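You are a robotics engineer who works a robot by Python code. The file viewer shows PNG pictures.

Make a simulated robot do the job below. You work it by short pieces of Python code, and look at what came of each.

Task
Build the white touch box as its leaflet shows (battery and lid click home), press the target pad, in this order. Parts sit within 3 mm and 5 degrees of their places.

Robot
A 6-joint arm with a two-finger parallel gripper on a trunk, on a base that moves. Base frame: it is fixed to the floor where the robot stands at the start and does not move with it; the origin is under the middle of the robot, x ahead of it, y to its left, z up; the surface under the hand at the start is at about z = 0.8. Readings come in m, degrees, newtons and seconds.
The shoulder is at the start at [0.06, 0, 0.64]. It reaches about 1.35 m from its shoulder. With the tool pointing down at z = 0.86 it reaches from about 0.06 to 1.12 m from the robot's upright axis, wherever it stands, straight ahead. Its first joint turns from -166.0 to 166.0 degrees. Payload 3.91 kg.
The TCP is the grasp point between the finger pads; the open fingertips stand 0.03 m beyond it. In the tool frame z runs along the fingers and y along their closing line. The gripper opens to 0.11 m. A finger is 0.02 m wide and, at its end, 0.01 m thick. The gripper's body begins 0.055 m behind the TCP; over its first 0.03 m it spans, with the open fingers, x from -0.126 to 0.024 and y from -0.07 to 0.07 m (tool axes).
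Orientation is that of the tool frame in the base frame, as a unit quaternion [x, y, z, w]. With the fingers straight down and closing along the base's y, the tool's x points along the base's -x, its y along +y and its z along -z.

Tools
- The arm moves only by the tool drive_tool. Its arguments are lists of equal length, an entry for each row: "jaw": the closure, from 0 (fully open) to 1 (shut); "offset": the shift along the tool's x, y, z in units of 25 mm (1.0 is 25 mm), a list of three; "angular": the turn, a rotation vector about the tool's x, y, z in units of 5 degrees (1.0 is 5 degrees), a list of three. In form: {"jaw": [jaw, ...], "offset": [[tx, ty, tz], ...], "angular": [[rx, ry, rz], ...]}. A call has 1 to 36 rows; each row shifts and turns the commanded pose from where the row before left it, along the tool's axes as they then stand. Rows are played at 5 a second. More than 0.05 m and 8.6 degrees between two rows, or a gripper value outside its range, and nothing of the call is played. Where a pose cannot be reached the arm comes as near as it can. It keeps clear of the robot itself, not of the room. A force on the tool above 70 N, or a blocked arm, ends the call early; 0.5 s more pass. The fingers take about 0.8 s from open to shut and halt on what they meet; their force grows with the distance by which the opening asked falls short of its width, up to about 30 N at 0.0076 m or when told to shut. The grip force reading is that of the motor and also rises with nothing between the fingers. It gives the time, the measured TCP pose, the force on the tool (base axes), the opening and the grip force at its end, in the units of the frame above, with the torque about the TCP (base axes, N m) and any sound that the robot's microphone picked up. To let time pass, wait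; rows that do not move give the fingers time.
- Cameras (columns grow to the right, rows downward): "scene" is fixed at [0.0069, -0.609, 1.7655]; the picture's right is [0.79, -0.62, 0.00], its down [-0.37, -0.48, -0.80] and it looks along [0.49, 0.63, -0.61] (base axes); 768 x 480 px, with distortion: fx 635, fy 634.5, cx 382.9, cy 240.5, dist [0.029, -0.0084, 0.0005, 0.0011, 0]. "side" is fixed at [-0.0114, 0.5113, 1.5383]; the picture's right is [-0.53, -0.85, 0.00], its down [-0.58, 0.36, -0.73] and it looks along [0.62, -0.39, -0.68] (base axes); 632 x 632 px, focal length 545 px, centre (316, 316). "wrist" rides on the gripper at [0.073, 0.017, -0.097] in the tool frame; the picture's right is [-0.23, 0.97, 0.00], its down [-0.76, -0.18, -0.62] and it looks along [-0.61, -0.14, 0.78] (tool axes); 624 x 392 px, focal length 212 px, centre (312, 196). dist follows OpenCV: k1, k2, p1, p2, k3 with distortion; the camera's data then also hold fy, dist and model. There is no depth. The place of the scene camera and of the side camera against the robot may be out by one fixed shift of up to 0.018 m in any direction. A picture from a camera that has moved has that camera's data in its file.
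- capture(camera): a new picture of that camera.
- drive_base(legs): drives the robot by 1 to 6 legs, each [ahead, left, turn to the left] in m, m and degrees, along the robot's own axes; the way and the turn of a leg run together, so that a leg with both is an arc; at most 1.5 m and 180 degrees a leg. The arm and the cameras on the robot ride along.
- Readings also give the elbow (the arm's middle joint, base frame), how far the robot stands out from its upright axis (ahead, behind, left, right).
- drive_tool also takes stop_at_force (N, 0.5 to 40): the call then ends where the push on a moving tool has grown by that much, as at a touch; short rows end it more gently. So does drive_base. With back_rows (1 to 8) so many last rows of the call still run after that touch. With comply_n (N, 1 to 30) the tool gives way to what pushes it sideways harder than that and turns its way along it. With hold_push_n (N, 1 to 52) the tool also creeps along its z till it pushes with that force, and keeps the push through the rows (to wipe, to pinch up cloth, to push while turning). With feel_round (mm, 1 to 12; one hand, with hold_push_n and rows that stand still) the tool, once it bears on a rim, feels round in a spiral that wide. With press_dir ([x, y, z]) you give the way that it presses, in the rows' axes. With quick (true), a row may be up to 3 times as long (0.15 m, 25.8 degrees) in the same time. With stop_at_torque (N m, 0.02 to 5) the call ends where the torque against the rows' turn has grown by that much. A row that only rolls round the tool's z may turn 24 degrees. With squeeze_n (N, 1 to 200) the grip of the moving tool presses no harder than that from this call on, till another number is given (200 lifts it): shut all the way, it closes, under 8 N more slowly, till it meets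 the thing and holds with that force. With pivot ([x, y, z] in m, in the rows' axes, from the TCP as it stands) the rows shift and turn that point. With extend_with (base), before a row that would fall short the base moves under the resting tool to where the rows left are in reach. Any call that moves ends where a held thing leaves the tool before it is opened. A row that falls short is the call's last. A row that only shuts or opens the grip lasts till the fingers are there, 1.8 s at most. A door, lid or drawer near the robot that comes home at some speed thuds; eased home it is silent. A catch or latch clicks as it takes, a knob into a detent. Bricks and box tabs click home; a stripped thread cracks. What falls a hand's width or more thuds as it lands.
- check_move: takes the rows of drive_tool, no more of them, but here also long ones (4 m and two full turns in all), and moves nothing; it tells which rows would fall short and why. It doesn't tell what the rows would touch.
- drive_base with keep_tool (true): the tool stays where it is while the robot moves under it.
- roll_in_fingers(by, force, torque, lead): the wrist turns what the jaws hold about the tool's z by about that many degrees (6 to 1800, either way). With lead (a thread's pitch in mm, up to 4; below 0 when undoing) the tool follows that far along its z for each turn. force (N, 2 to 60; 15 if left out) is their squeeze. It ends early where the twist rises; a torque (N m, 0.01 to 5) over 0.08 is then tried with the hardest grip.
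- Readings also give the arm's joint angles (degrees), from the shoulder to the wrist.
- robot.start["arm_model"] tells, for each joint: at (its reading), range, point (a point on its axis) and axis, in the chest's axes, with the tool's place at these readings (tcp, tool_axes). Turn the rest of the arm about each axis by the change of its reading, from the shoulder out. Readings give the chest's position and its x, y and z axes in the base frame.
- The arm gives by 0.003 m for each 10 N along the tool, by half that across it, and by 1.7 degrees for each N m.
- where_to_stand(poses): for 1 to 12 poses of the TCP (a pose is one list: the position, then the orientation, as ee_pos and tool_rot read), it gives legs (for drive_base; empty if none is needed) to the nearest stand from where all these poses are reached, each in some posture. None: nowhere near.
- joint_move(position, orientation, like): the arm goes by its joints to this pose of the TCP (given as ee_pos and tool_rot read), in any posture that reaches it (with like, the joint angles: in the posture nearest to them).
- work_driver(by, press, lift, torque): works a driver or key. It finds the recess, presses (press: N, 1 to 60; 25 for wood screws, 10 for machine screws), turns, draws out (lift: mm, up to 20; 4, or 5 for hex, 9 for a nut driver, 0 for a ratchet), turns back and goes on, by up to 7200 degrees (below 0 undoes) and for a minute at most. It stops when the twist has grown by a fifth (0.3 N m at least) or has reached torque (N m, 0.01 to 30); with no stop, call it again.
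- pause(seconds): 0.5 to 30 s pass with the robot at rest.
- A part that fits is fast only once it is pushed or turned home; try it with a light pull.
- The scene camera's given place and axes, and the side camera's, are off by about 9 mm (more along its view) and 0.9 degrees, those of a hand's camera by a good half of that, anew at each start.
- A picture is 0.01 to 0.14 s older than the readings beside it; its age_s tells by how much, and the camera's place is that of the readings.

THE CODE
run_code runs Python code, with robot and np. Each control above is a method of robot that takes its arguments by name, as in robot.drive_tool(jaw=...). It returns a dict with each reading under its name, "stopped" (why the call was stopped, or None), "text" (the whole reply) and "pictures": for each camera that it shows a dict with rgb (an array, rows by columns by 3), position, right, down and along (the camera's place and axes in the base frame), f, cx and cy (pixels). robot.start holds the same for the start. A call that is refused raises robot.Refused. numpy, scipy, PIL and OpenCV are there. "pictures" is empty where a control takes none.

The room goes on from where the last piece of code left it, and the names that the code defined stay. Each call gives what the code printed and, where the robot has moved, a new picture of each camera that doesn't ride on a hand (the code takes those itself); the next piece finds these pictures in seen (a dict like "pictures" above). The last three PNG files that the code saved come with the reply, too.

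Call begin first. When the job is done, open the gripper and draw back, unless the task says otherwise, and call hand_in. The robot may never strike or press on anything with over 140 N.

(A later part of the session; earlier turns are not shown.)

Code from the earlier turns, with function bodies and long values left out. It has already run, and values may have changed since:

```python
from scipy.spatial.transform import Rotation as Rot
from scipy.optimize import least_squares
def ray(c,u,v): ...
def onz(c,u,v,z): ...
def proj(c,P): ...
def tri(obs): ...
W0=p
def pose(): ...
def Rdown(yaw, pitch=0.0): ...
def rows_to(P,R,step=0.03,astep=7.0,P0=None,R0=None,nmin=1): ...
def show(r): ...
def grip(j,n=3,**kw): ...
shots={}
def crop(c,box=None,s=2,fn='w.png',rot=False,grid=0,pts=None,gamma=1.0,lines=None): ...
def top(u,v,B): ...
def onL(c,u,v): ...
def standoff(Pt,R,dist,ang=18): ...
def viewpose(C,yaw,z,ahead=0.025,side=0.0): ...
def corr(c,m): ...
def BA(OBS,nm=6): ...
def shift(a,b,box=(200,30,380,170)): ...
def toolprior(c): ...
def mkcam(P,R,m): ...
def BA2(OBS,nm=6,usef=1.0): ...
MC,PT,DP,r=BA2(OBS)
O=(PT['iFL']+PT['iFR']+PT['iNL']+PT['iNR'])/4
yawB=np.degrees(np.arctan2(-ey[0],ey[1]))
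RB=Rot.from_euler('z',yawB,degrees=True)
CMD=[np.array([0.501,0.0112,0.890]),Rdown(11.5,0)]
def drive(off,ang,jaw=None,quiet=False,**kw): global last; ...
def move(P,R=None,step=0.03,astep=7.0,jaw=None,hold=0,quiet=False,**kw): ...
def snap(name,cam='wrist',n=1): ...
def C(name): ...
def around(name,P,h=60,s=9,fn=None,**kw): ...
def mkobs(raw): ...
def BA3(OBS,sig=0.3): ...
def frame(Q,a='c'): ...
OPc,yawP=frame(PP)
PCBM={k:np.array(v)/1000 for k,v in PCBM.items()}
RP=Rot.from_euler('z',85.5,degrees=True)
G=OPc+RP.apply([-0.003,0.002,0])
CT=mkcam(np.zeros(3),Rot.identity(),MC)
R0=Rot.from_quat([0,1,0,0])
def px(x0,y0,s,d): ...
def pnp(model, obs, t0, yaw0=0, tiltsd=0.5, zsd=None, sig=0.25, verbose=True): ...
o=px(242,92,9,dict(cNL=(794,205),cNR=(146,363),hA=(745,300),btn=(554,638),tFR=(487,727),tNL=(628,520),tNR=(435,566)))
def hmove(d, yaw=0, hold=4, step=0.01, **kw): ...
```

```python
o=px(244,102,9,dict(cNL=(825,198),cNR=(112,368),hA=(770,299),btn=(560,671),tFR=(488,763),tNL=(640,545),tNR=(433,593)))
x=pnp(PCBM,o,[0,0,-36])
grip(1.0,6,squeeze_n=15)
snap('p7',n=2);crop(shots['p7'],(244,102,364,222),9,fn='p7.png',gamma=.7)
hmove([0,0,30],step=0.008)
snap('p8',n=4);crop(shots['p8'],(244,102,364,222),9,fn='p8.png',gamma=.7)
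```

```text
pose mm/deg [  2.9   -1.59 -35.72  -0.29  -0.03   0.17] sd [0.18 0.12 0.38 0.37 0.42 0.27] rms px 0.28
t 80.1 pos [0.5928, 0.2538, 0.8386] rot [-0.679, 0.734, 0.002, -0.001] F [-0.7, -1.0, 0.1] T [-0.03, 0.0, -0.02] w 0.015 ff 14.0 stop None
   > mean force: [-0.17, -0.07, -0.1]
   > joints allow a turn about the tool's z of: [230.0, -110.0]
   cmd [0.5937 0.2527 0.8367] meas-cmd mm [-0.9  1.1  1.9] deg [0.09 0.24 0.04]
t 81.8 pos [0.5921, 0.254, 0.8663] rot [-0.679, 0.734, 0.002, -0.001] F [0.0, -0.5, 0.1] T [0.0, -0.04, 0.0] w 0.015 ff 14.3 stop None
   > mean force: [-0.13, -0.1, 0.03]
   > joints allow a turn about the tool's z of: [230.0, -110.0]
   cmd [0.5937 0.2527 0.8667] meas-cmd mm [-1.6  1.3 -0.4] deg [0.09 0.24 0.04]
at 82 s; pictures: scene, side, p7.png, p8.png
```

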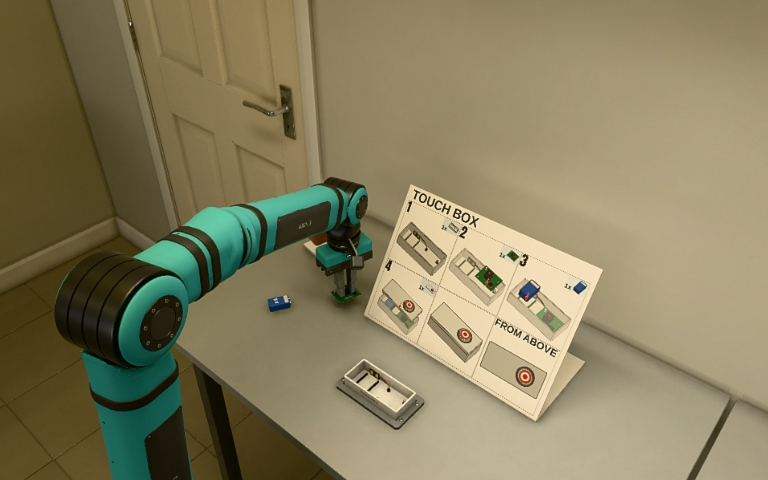

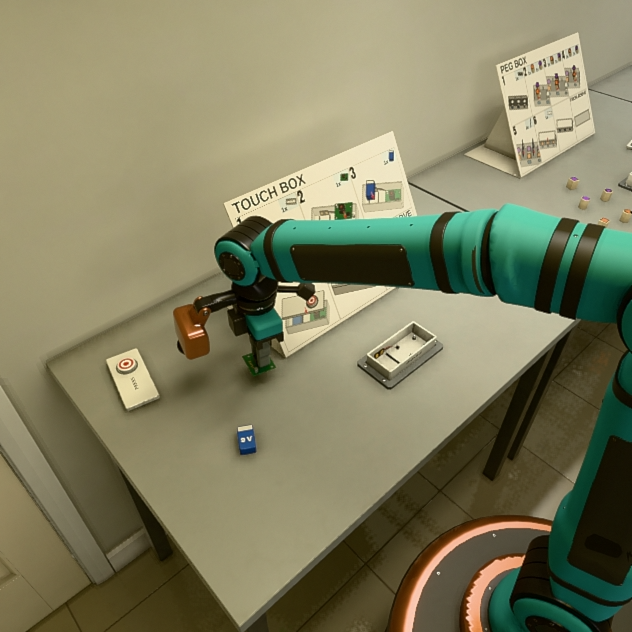

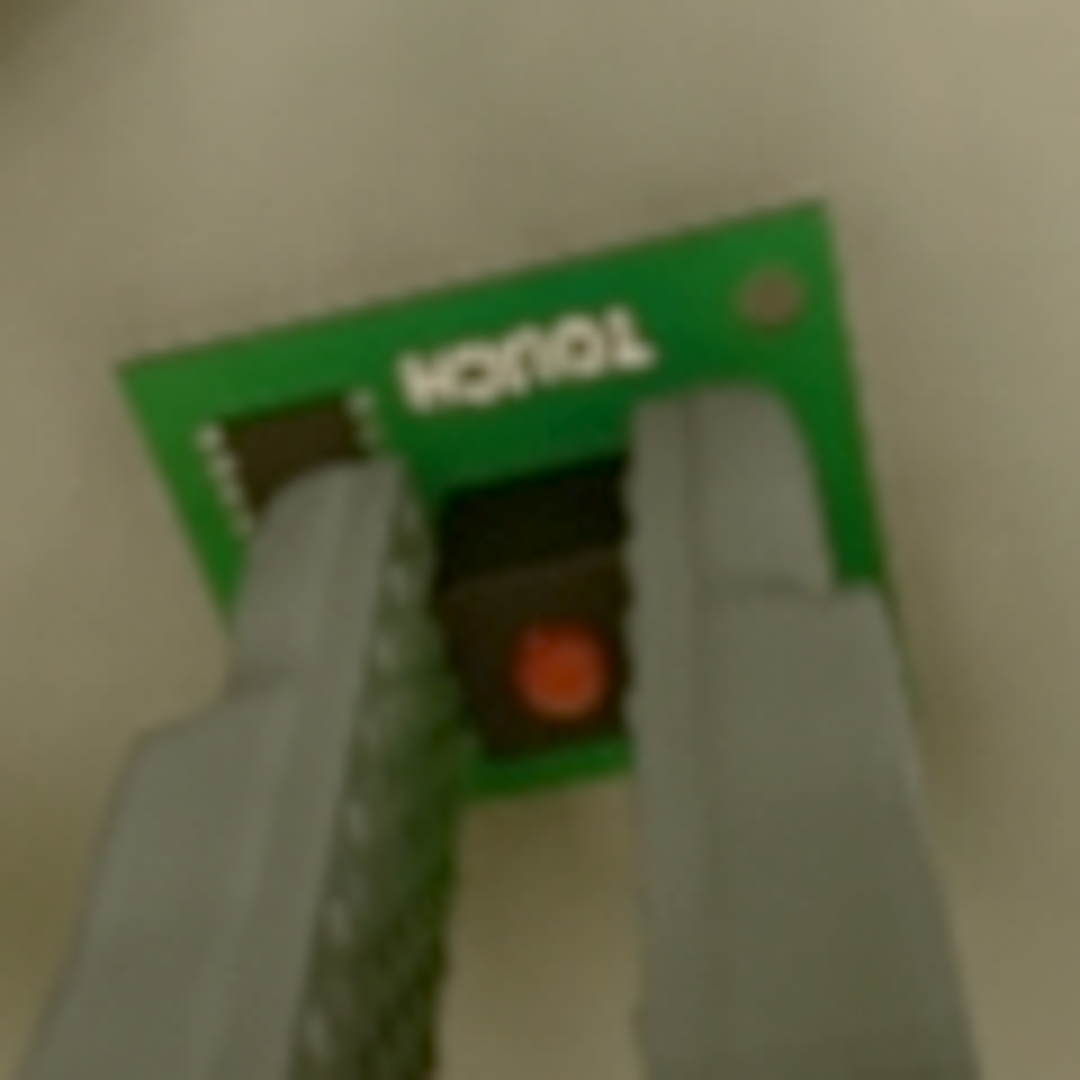

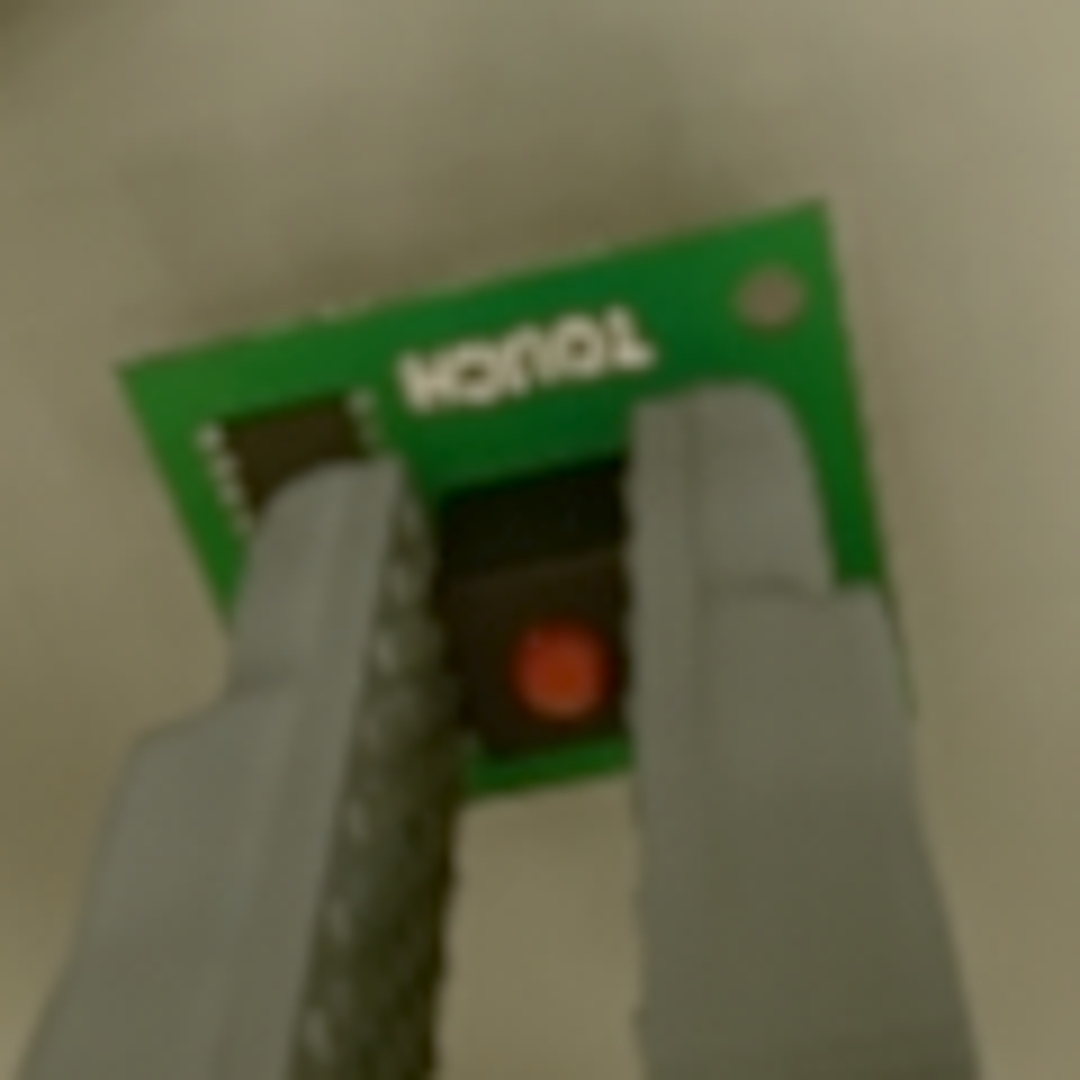

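```python
HP=np.array([2.9,-1.5,-35.7])
OB=O.copy()
BOXM={k:RB.inv().apply(v-OB) for k,v in PT.items()}
for k,(sx,sy) in dict(iFL=(1,1),iFR=(1,-1),iNL=(-1,1),iNR=(-1,-1)).items(): BOXM[k]=np.array([sx*0.0257,sy*0.0615,0])
def tcp_for(pbox,H):  # mm in the box frame, held offset in the hand frame
    return OB+RB.apply((np.array(pbox,float)-H)/1000)
move([0.55,0.26,0.92],quiet=True)
move([0.49,0.10,0.92],Rdown(40),quiet=True)
T=tcp_for([0,-29.7,10],HP)
move(T+[0,0,0.03],Rdown(yawB),quiet=True)
move(T,step=0.01,hold=5)
snap('q1',n=3);crop(shots['q1'],(200,70,480,230),5,fn='q1.png',gamma=.8,pts=proj(C('q1'),[OB+RB.apply(v) for v in BOXM.values()]))
```

```text
t 89.1 pos [0.4952, -0.0144, 0.8759] rot [-0.095, 0.996, 0.0, -0.001] F [-0.3, -0.3, -0.7] T [0.0, 0.02, 0.02] w 0.015 ff 14.6 stop None
   > mean force: [0.1, -0.01, -0.11]
   > joints allow a turn about the tool's z of: [180.0, -160.0]
   cmd [ 0.4969 -0.0151  0.8748] meas-cmd mm [-1.7  0.7  1.1] deg [-0.01  0.11  0.07]
at 89 s; pictures: scene, side, q1.png
```

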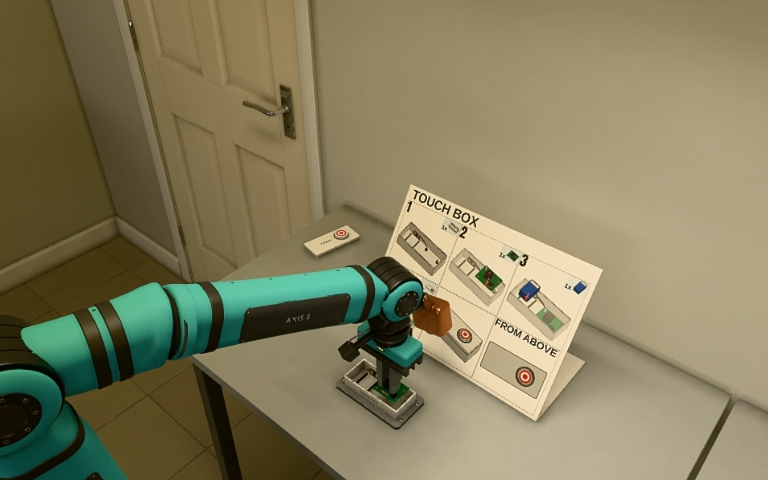

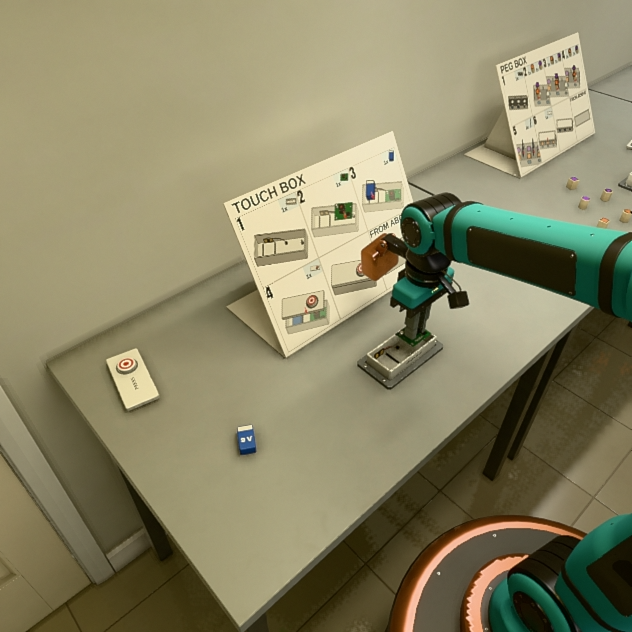

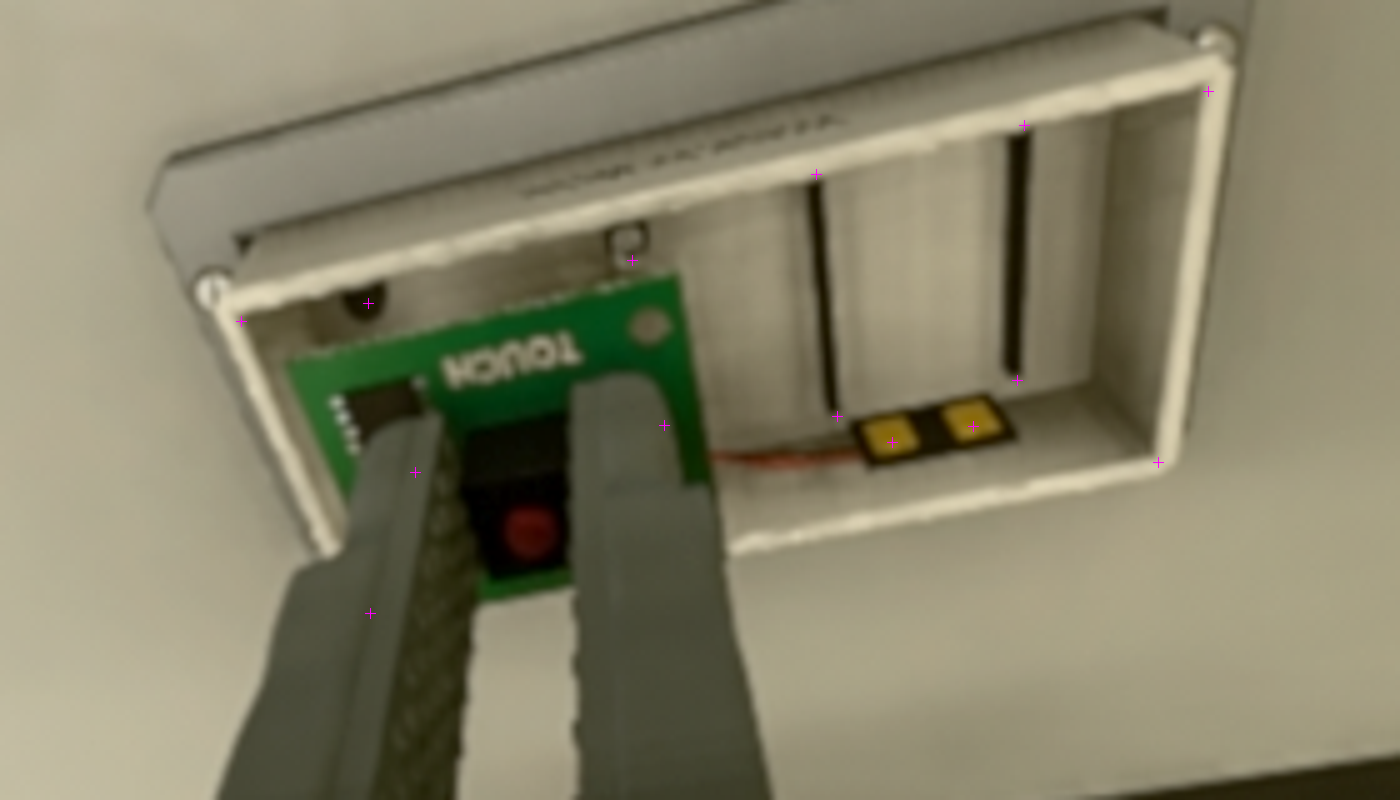

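```python
def rel(xb,H,hyaw=0):
    # held thing's place in the box frame, from the box pose xb in the hand frame
    R=Rot.from_euler('zyx',[xb[5],xb[4],xb[3]],degrees=True)
    return R.inv().apply(H-xb[:3]),hyaw-xb[5]
xb=pnp(BOXM,px(200,70,5,dict(iNR=(237,316),iNL=(1203,85),iFL=(1156,456),g1=(890,436),g2=(972,420),r1F=(833,411),r2F=(1013,377),restA=(365,299),pinA=(629,256))),[0,30,-46],tiltsd=0.3)
p_,y_=rel(xb,HP,0.1);print(p_,y_)
d=np.array([0,-29.7,-9.5])-p_
hmove([d[0],d[1],-2],-y_,hold=1,quiet=True)
hmove([0,0,d[2]+2],step=0.004,stop_at_force=3)
snap('q2',n=3);crop(shots['q2'],(220,70,480,220),6,fn='q2.png',gamma=.8)
```

```text
pose mm/deg [  3.92  26.55 -47.72  -0.03  -0.04  -0.01] sd [0.1  0.12 0.19 0.23 0.18 0.1 ] rms px 0.18
[ -1.0103 -28.0526  12.0118] 0.11016624179298713
t 91.8 pos [0.4968, -0.0161, 0.8541] rot [-0.095, 0.996, -0.001, -0.002] F [0.7, -0.6, 0.4] T [-0.04, -0.02, 0.0] w 0.015 ff 14.3 stop None
   > mean force: [-0.28, 0.33, -0.59]
   > joints allow a turn about the tool's z of: [180.0, -160.0]
   cmd [ 0.4982 -0.0165  0.8533] meas-cmd mm [-1.4  0.4  0.8] deg [-0.14  0.22  0.18]
at 92 s; pictures: scene, side, q2.png
```

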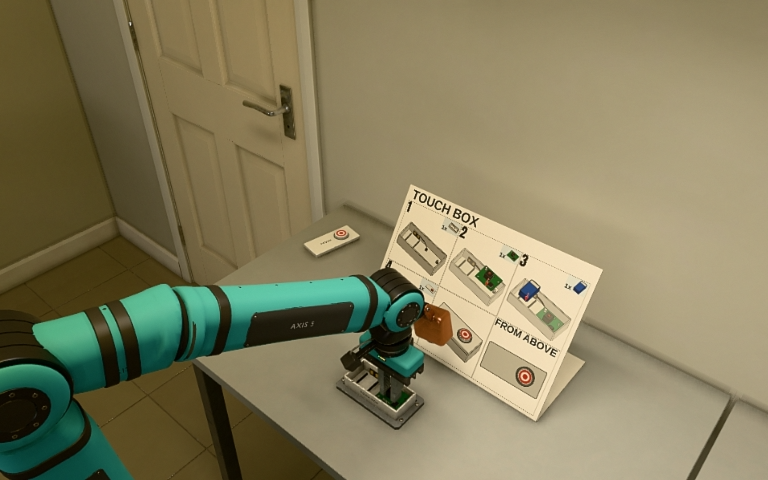

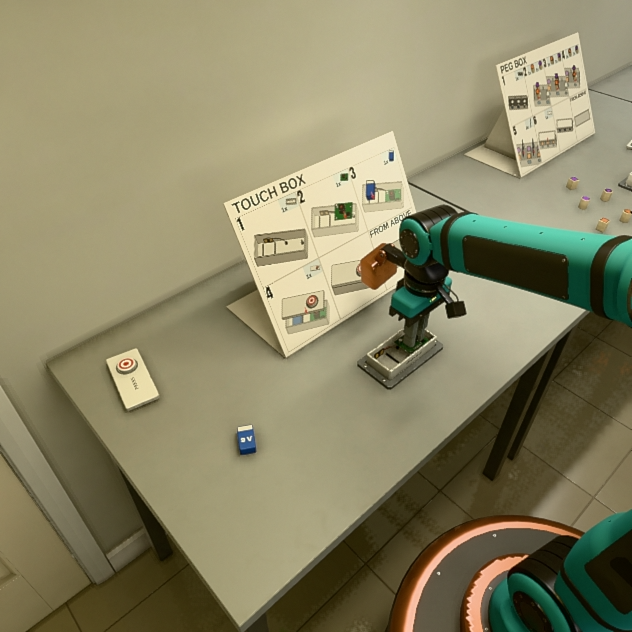

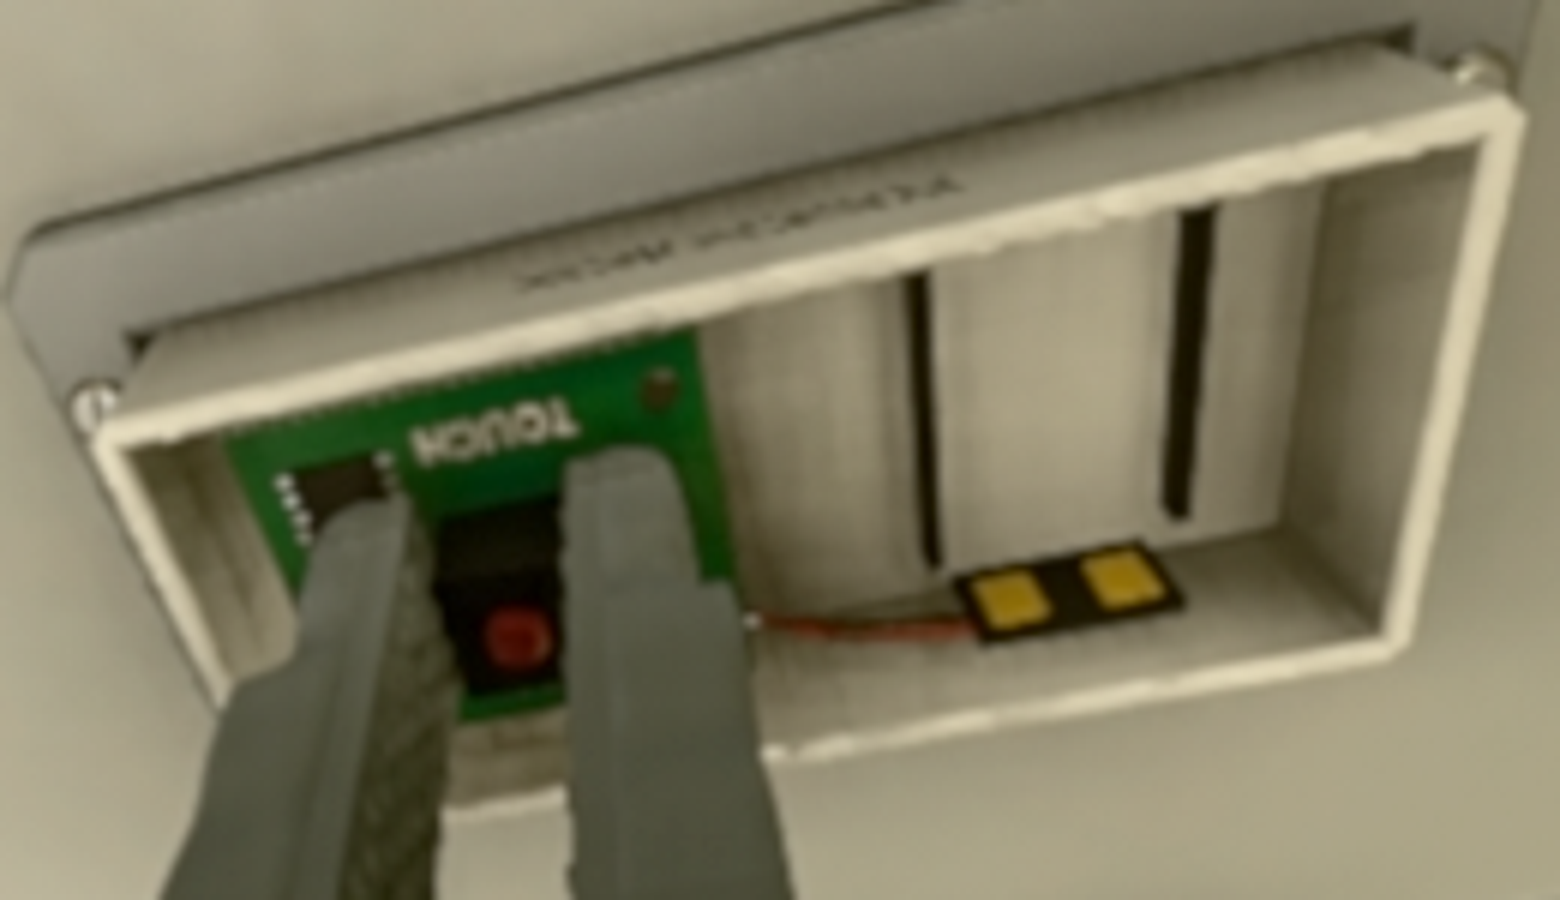

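```python
xb=pnp(BOXM,px(220,70,6,dict(iNR=(121,452),iNL=(1481,136),iFL=(1381,636),g1=(1011,598),g2=(1122,577),r1F=(932,568),r2F=(1175,519))),[0,30,-26],tiltsd=0.3)
p_,y_=rel(xb,HP,0.1);print(p_,y_)
d=np.array([0,-29.7,-9.5])-p_
if np.abs(d[:2]).max()>0.3: hmove([d[0],d[1],0],0,hold=3,quiet=True)
hmove([0,0,-7],step=0.001,stop_at_force=2.5)
snap('q3',n=3);crop(shots['q3'],(220,70,480,220),6,fn='q3.png',gamma=.8)
```

```text
pose mm/deg [  2.18  28.62 -24.81  -0.1   -0.12   0.01] sd [0.1  0.14 0.17 0.24 0.16 0.12] rms px 0.32
[  0.6954 -30.0973 -10.9438] 0.0857542877738146
t 95.3 pos [0.4965, -0.0153, 0.8457] rot [-0.095, 0.996, 0.0, -0.001] F [0.6, 0.3, 0.6] T [-0.01, -0.01, -0.02] w 0.015 ff 14.2 stop None
   > mean force: [0.05, 0.05, -0.27]
   > joints allow a turn about the tool's z of: [180.0, -160.0]
   cmd [ 0.4974 -0.0162  0.8463] meas-cmd mm [-0.9  0.9 -0.6] deg [-0.01  0.11  0.18]
at 95 s; pictures: scene, side, q3.png
```

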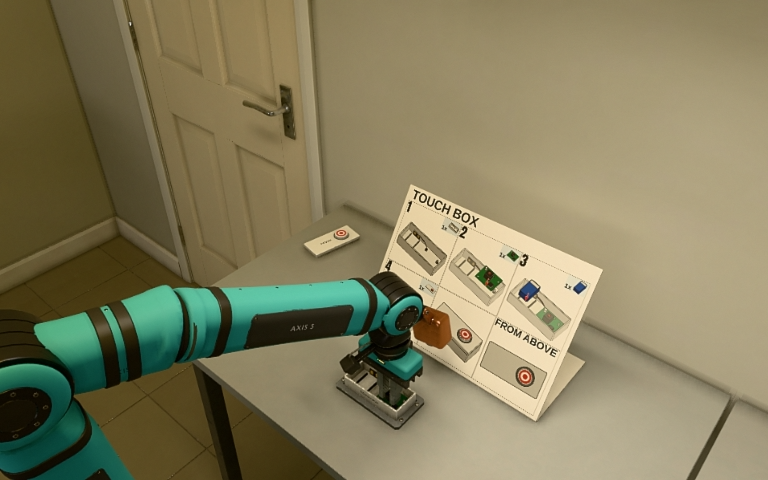

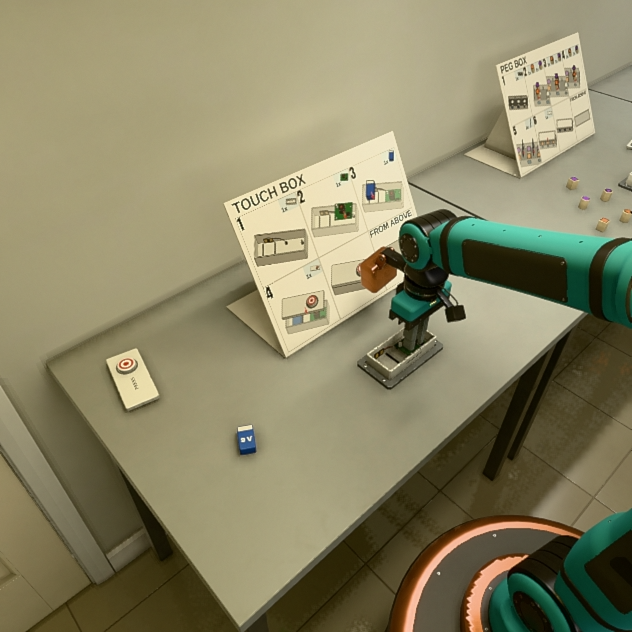

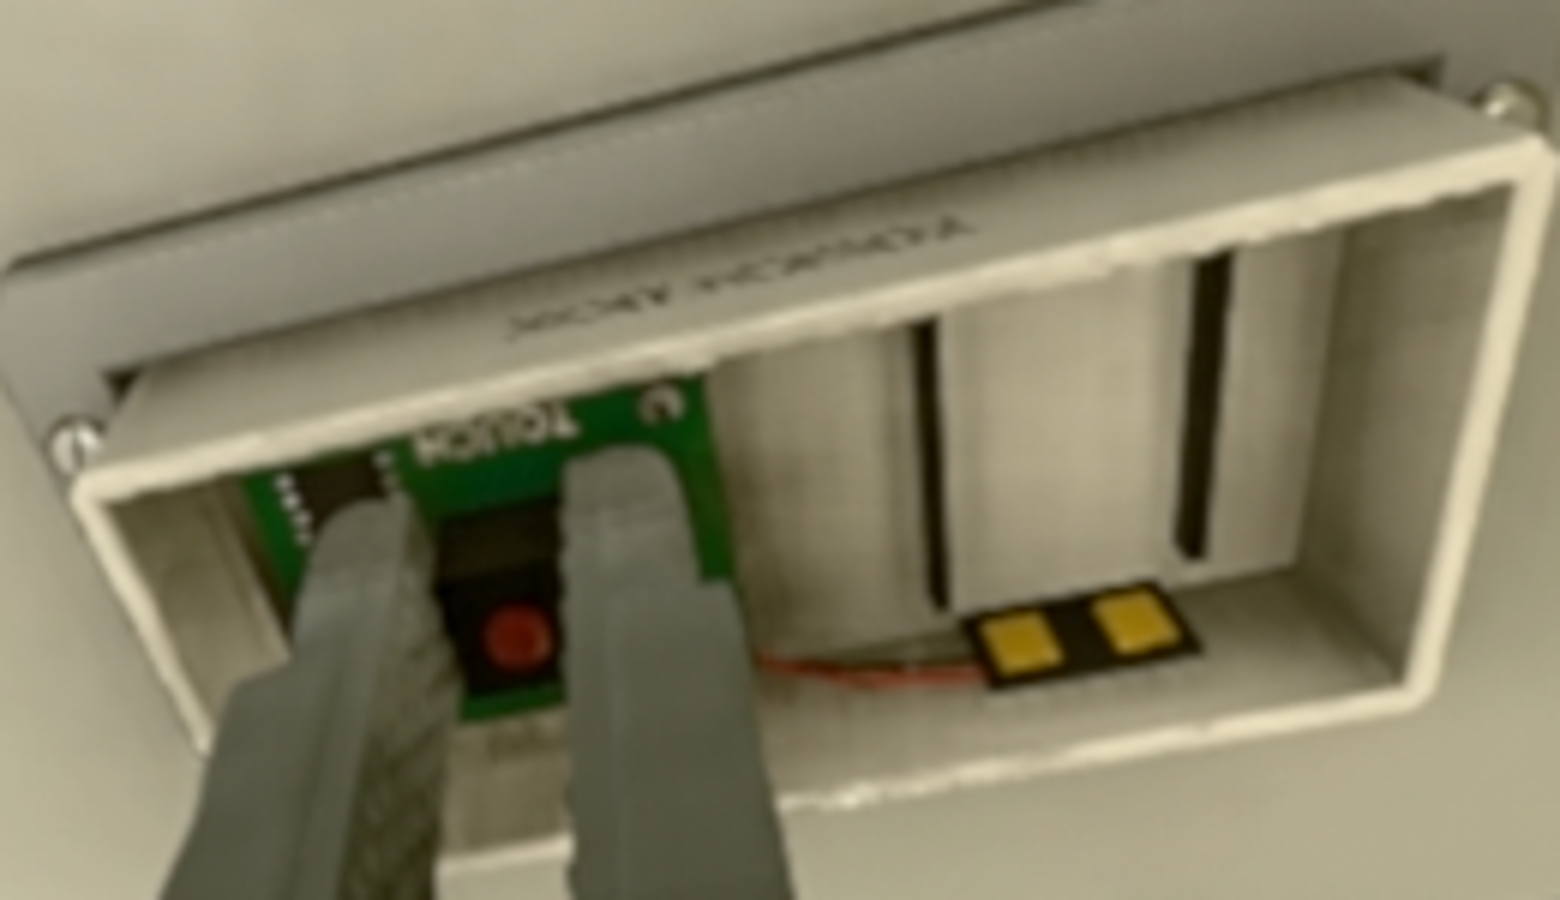

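```python
saved=(CMD[0].copy(),CMD[1])
hmove([0,0,-6],step=0.0007,stop_at_force=3,hold=2)
last=robot.pause(seconds=0.6);show(last)
snap('q4',n=3);crop(shots['q4'],(220,70,490,220),5,fn='q4.png',gamma=.8)
```

```text
t 97.2 pos [0.497, -0.0161, 0.8448] rot [-0.095, 0.996, 0.0, -0.001] F [-0.5, -0.4, 0.6] T [0.0, -0.02, -0.04] w 0.015 ff 14.3 stop stopped in row 7: the force on the tool changed by as much as was asked; the commanded pose now lies on the row's line, as far along as the tool got
   > joints allow a turn about the tool's z of: [180.0, -160.0]
   > stopped in row 7: the force on the tool changed by as much as was asked; the commanded pose now lies on the row's line, as far along as the tool got
   cmd [ 0.497  -0.0161  0.8448] meas-cmd mm [0. 0. 0.] deg [0. 0. 0.]
t 97.8 pos [0.4971, -0.0165, 0.8448] rot [-0.095, 0.996, 0.0, -0.001] F [-0.2, 0.3, 0.5] T [0.0, -0.01, 0.0] w 0.015 ff 14.1 stop None
   > mean force: [0.32, 0.29, 0.61]
at 98 s; pictures: scene, side, q4.png
```

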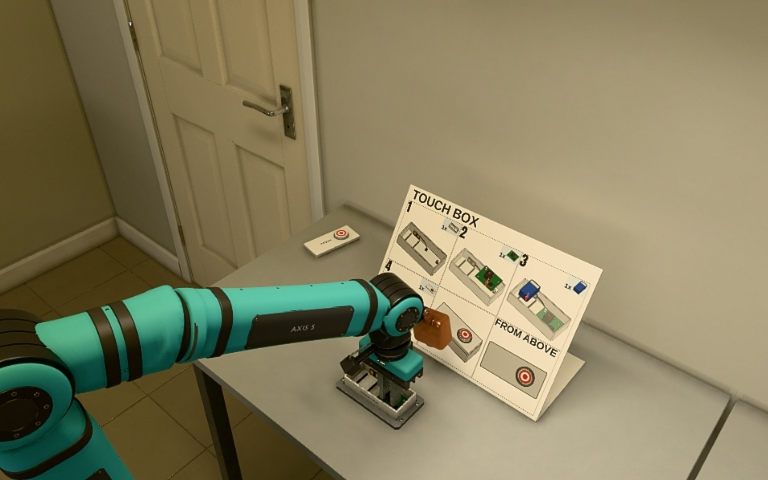

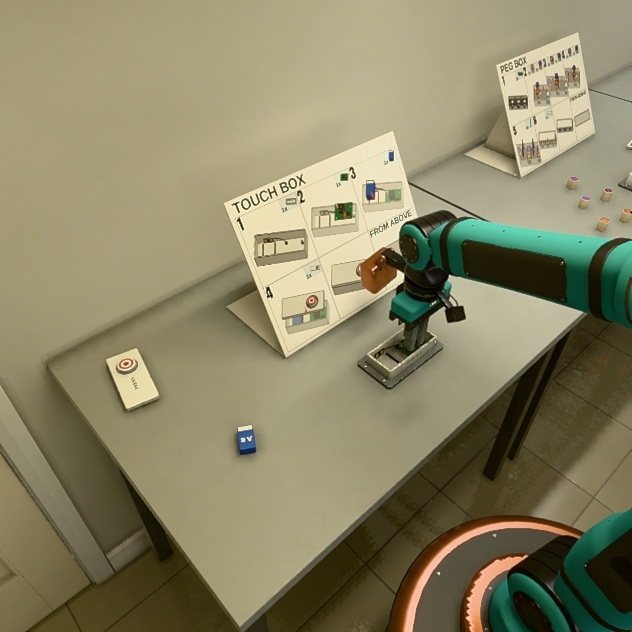

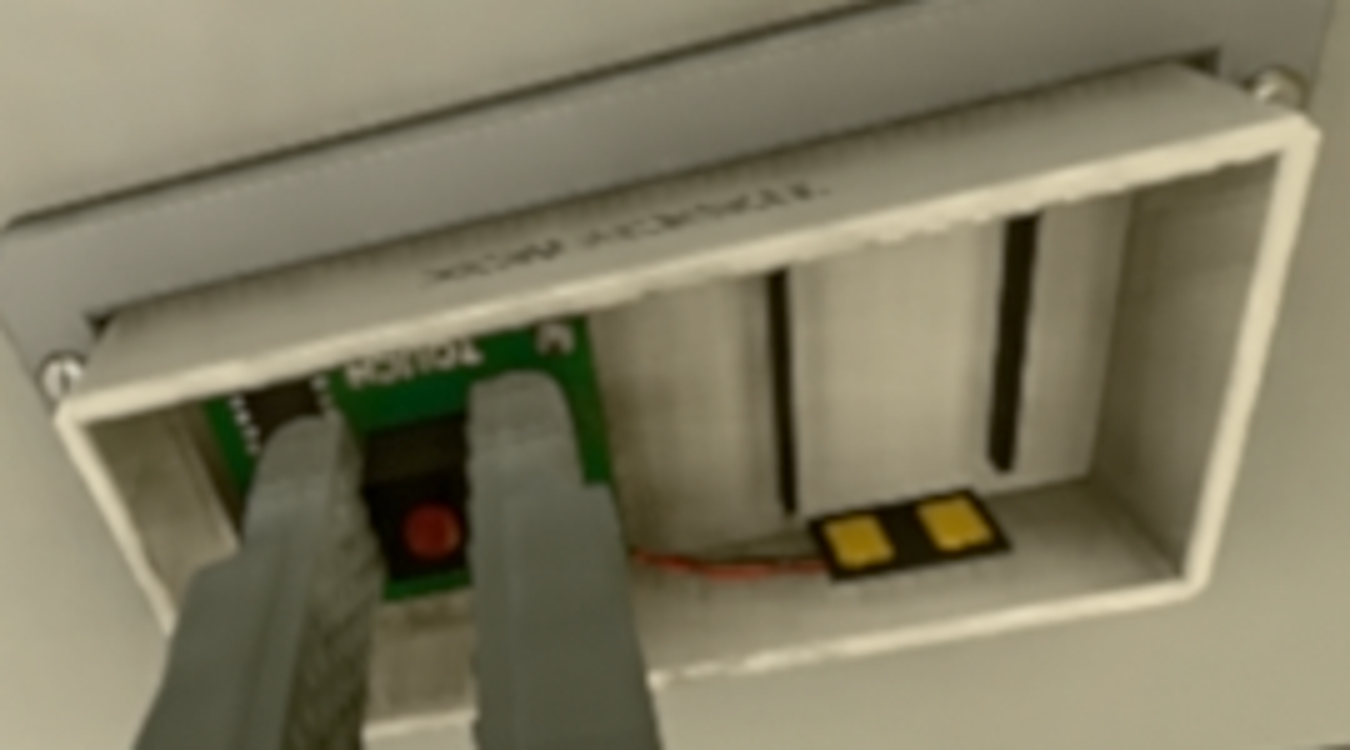

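```python
xb=pnp(BOXM,px(220,70,5,dict(iNR=(78,424),iNL=(1281,151),iFL=(1184,581),g1=(857,540),g2=(953,522),r1F=(788,514),r2F=(1001,472))),[0,30,-16],tiltsd=0.3)
print(rel(xb,HP,0.1))
hmove([0,0,-1.8],step=0.0006,hold=4)
hmove([0,0,1.6],step=0.0008,hold=2)
grip(0.79,5)
hmove([0,0,55],step=0.008,hold=1)
move([0.53,-0.018,0.885],Rdown(yawB),jaw=0.2,hold=5)
snap('q5',n=4);crop(shots['q5'],(200,0,480,170),5,fn='q5.png',gamma=.8)
```

```text
pose mm/deg [  3.22  27.96 -15.5    0.08  -0.07   0.13] sd [0.1  0.14 0.15 0.24 0.15 0.12] rms px 0.34
(array([ -0.4111, -29.4836, -20.1554]), np.float64(-0.03440282253515517))
t 99.2 pos [0.4971, -0.016, 0.8447] rot [-0.095, 0.996, -0.001, -0.001] F [-0.1, 0.1, 3.3] T [-0.03, -0.03, -0.04] w 0.015 ff 14.4 stop None
   > mean force: [-0.11, -0.54, 2.47]
   > joints allow a turn about the tool's z of: [180.0, -160.0]
   cmd [ 0.497  -0.0161  0.843 ] meas-cmd mm [0.1 0.1 1.7] deg [-0.11 -0.01  0.  ]
t 100.2 pos [0.4975, -0.0162, 0.8448] rot [-0.095, 0.996, -0.001, -0.002] F [-0.4, 0.6, 0.6] T [0.01, 0.02, -0.01] w 0.015 ff 13.5 stop None
   > mean force: [0.16, -0.2, 0.63]
   > joints allow a turn about the tool's z of: [180.0, -160.0]
   cmd [ 0.497  -0.0161  0.8446] meas-cmd mm [ 0.5 -0.1  0.2] deg [-0.12  0.1   0.  ]
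t 101.5 pos [0.497, -0.0164, 0.8447] rot [-0.095, 0.996, -0.001, -0.002] F [1.1, -0.1, -0.7] T [0.02, 0.03, -0.03] w 0.0233 ff 0.0 stop None
   > mean force: [0.05, -0.03, -0.03]
   > joints allow a turn about the tool's z of: [180.0, -160.0]
   cmd [ 0.497  -0.0161  0.8446] meas-cmd mm [ 0.  -0.3  0.1] deg [-0.12  0.1   0.  ]
t 103.5 pos [0.4976, -0.0167, 0.8999] rot [-0.095, 0.996, -0.001, -0.002] F [0.7, 0.7, -0.3] T [0.02, -0.01, 0.01] w 0.0233 ff 0.0 stop None
   > joints allow a turn about the tool's z of: [180.0, -160.0]
   cmd [ 0.4971 -0.0161  0.8996] meas-cmd mm [ 0.5 -0.6  0.3] deg [-0.12  0.1   0.  ]
t 104.9 pos [0.529, -0.0168, 0.8867] rot [-0.095, 0.995, 0.001, -0.003] F [-0.2, 1.0, 0.6] T [-0.01, 0.02, 0.01] w 0.0875 ff 0.0 stop None
   > mean force: [-0.11, 0.28, -0.19]
   > joints allow a turn about the tool's z of: [180.0, -160.0]
   cmd [ 0.53  -0.018  0.885] meas-cmd mm [-1.   1.2  1.7] deg [0.08 0.35 0.08]
at 105 s; pictures: scene, side, q5.png
```

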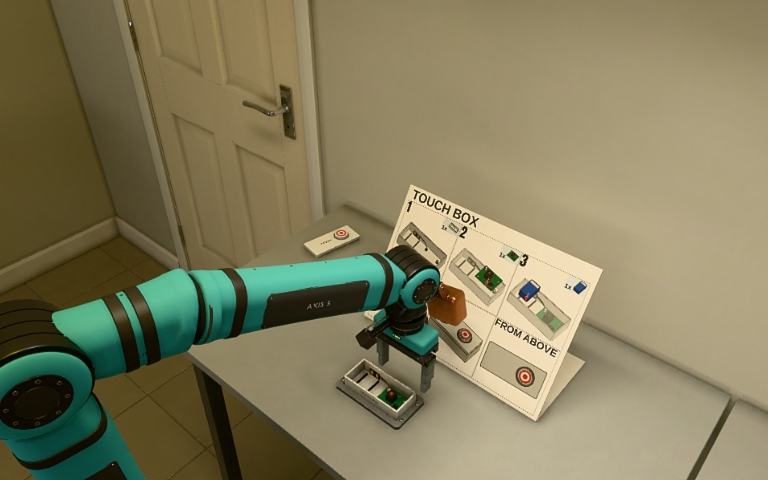

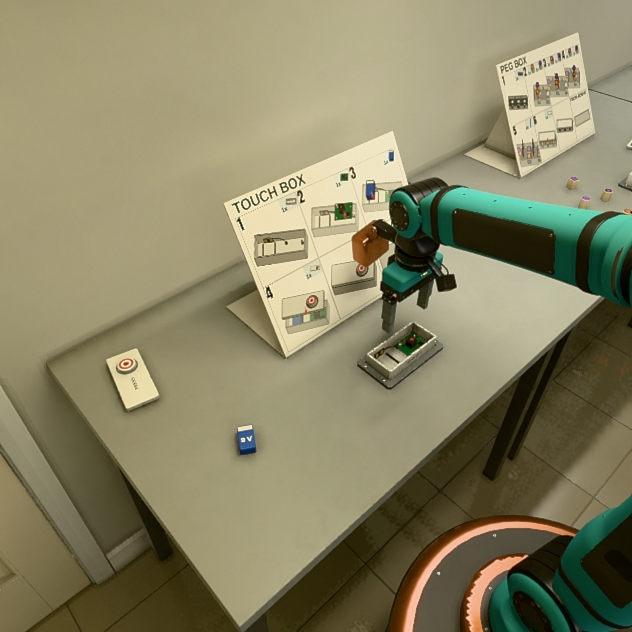

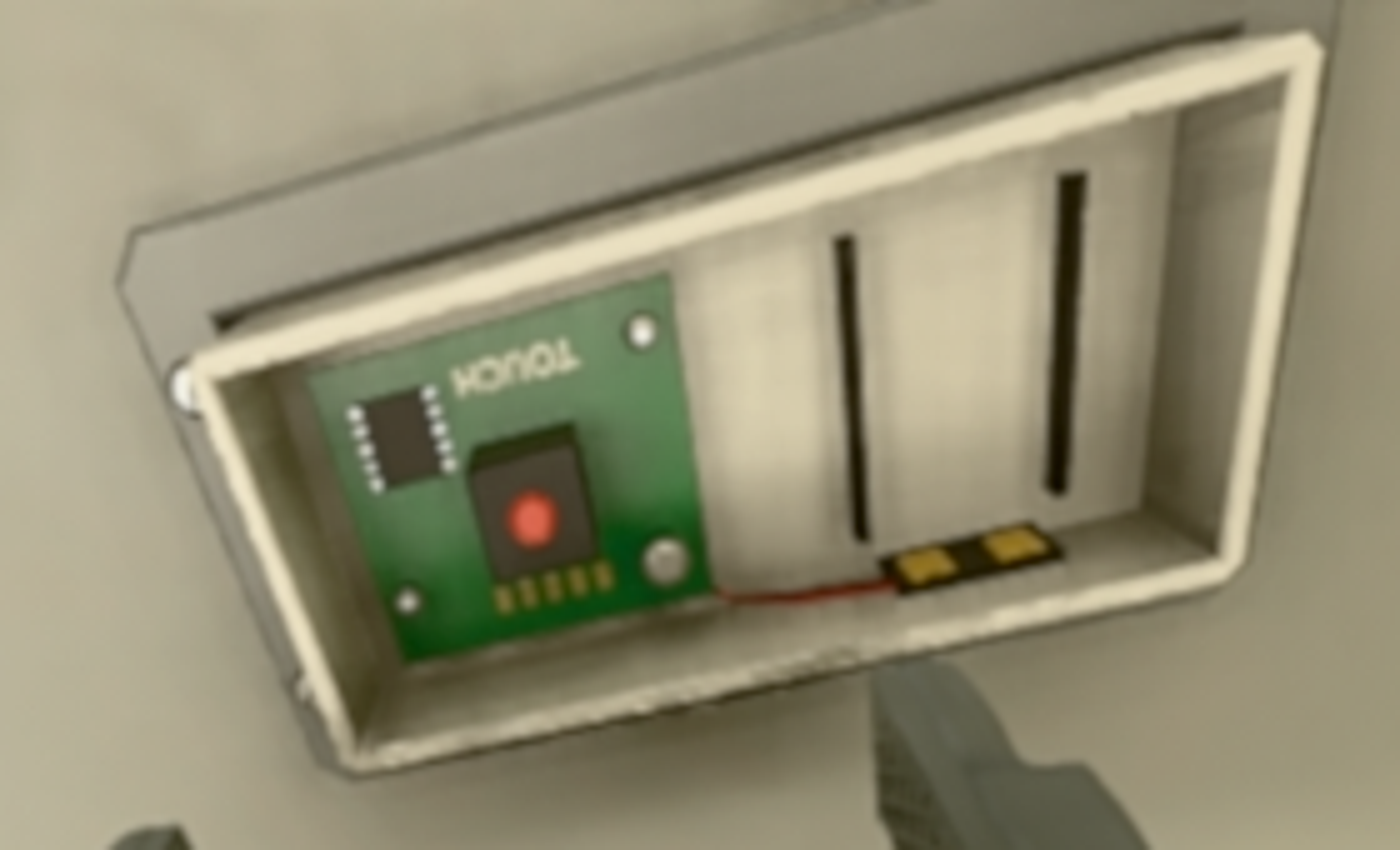

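```python
xb=pnp(BOXM,px(200,0,5,dict(iNR=(216,381),iNL=(1291,71),iFL=(1220,558),iFR=(358,757),g1=(925,565),g2=(1016,544),r1F=(861,542),r2F=(1056,494),r1N=(844,236),r2N=(1073,173))),[-30,30,-56],tiltsd=0.3)
xp=pnp(PCBM,px(200,0,5,dict(cNL=(671,270),cNR=(305,373),cFR=(405,665),btn=(532,519),cap=(665,562))),[-30,0,-76],tiltsd=2)
print(rel(xb,xp[:3],xp[5]))
W0c=corr(W0,np.zeros(6))
a=onz(W0,311,54,0.817);b=onz(W0,308.5,86,0.817);print(a,b,np.degrees(np.arctan2(*(b-a)[[1,0]])))
move([0.50,0.1,0.93],quiet=True,jaw=0.0)
BT=np.array([0.473,0.342,0.81])
move(viewpose(BT,-15,0.87,0.03),Rdown(-15),hold=5)
snap('t1',n=4);around('t1',BT,65,8,gamma=0.8)
move(viewpose(BT,50,0.87,0.0),Rdown(50),hold=5)
snap('t2',n=4);around('t2',BT,65,8,gamma=0.8)
move(viewpose(BT,130,0.87,-0.01),Rdown(130),hold=5)
snap('t3',n=4);around('t3',BT,65,8,gamma=0.8)
```

```text
pose mm/deg [-27.66  35.32 -56.66  -0.53  -0.12   0.11] sd [0.07 0.12 0.18 0.22 0.17 0.07] rms px 0.35
pose mm/deg [-27.92   5.61 -75.72   0.56  -0.01  -0.1 ] sd [0.12 0.1  0.48 0.52 0.53 0.18] rms px 0.21
(array([ -0.3525, -29.528 , -19.3348]), np.float64(-0.20880323591578315))
[0.445  0.3489 0.817 ] [0.4878 0.3345 0.817 ] -18.62386949579884
t 109.9 pos [0.5018, 0.3353, 0.8715] rot [0.132, 0.991, 0.003, -0.001] F [-0.5, -0.4, 0.3] T [0.03, -0.03, 0.0] w 0.1095 ff 0.2 stop None
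   > mean force: [0.0, 0.35, -0.1]
   > joints allow a turn about the tool's z of: [120.0, -220.0]
   cmd [0.502  0.3342 0.87  ] meas-cmd mm [-0.2  1.1  1.5] deg [ 0.36  0.07 -0.17]
t1 x0,y0,s 227 37 8
t 113.0 pos [0.472, 0.3417, 0.8723] rot [-0.421, 0.907, 0.001, -0.001] F [0.8, 0.1, 1.2] T [-0.02, 0.02, 0.01] w 0.1095 ff 0.0 stop None
   > mean force: [0.12, 0.06, -0.12]
   > joints allow a turn about the tool's z of: [180.0, -160.0]
   cmd [0.473 0.342 0.87 ] meas-cmd mm [-1.  -0.3  2.3] deg [ 0.06  0.15 -0.2 ]
t2 x0,y0,s 240 76 8
t 116.5 pos [0.4793, 0.3355, 0.8709] rot [0.906, -0.423, 0.0, 0.001] F [-0.2, -0.3, -0.5] T [0.03, 0.0, 0.05] w 0.1095 ff 0.1 stop None
   > mean force: [0.01, -0.02, -0.28]
   > joints allow a turn about the tool's z of: [260.0, -80.0]
   cmd [0.4794 0.3343 0.87  ] meas-cmd mm [-0.1  1.2  0.9] deg [-0.1   0.05 -0.05]
t3 x0,y0,s 245 86 8
at 117 s; pictures: scene, side, t1.png, t2.png, t3.png
```

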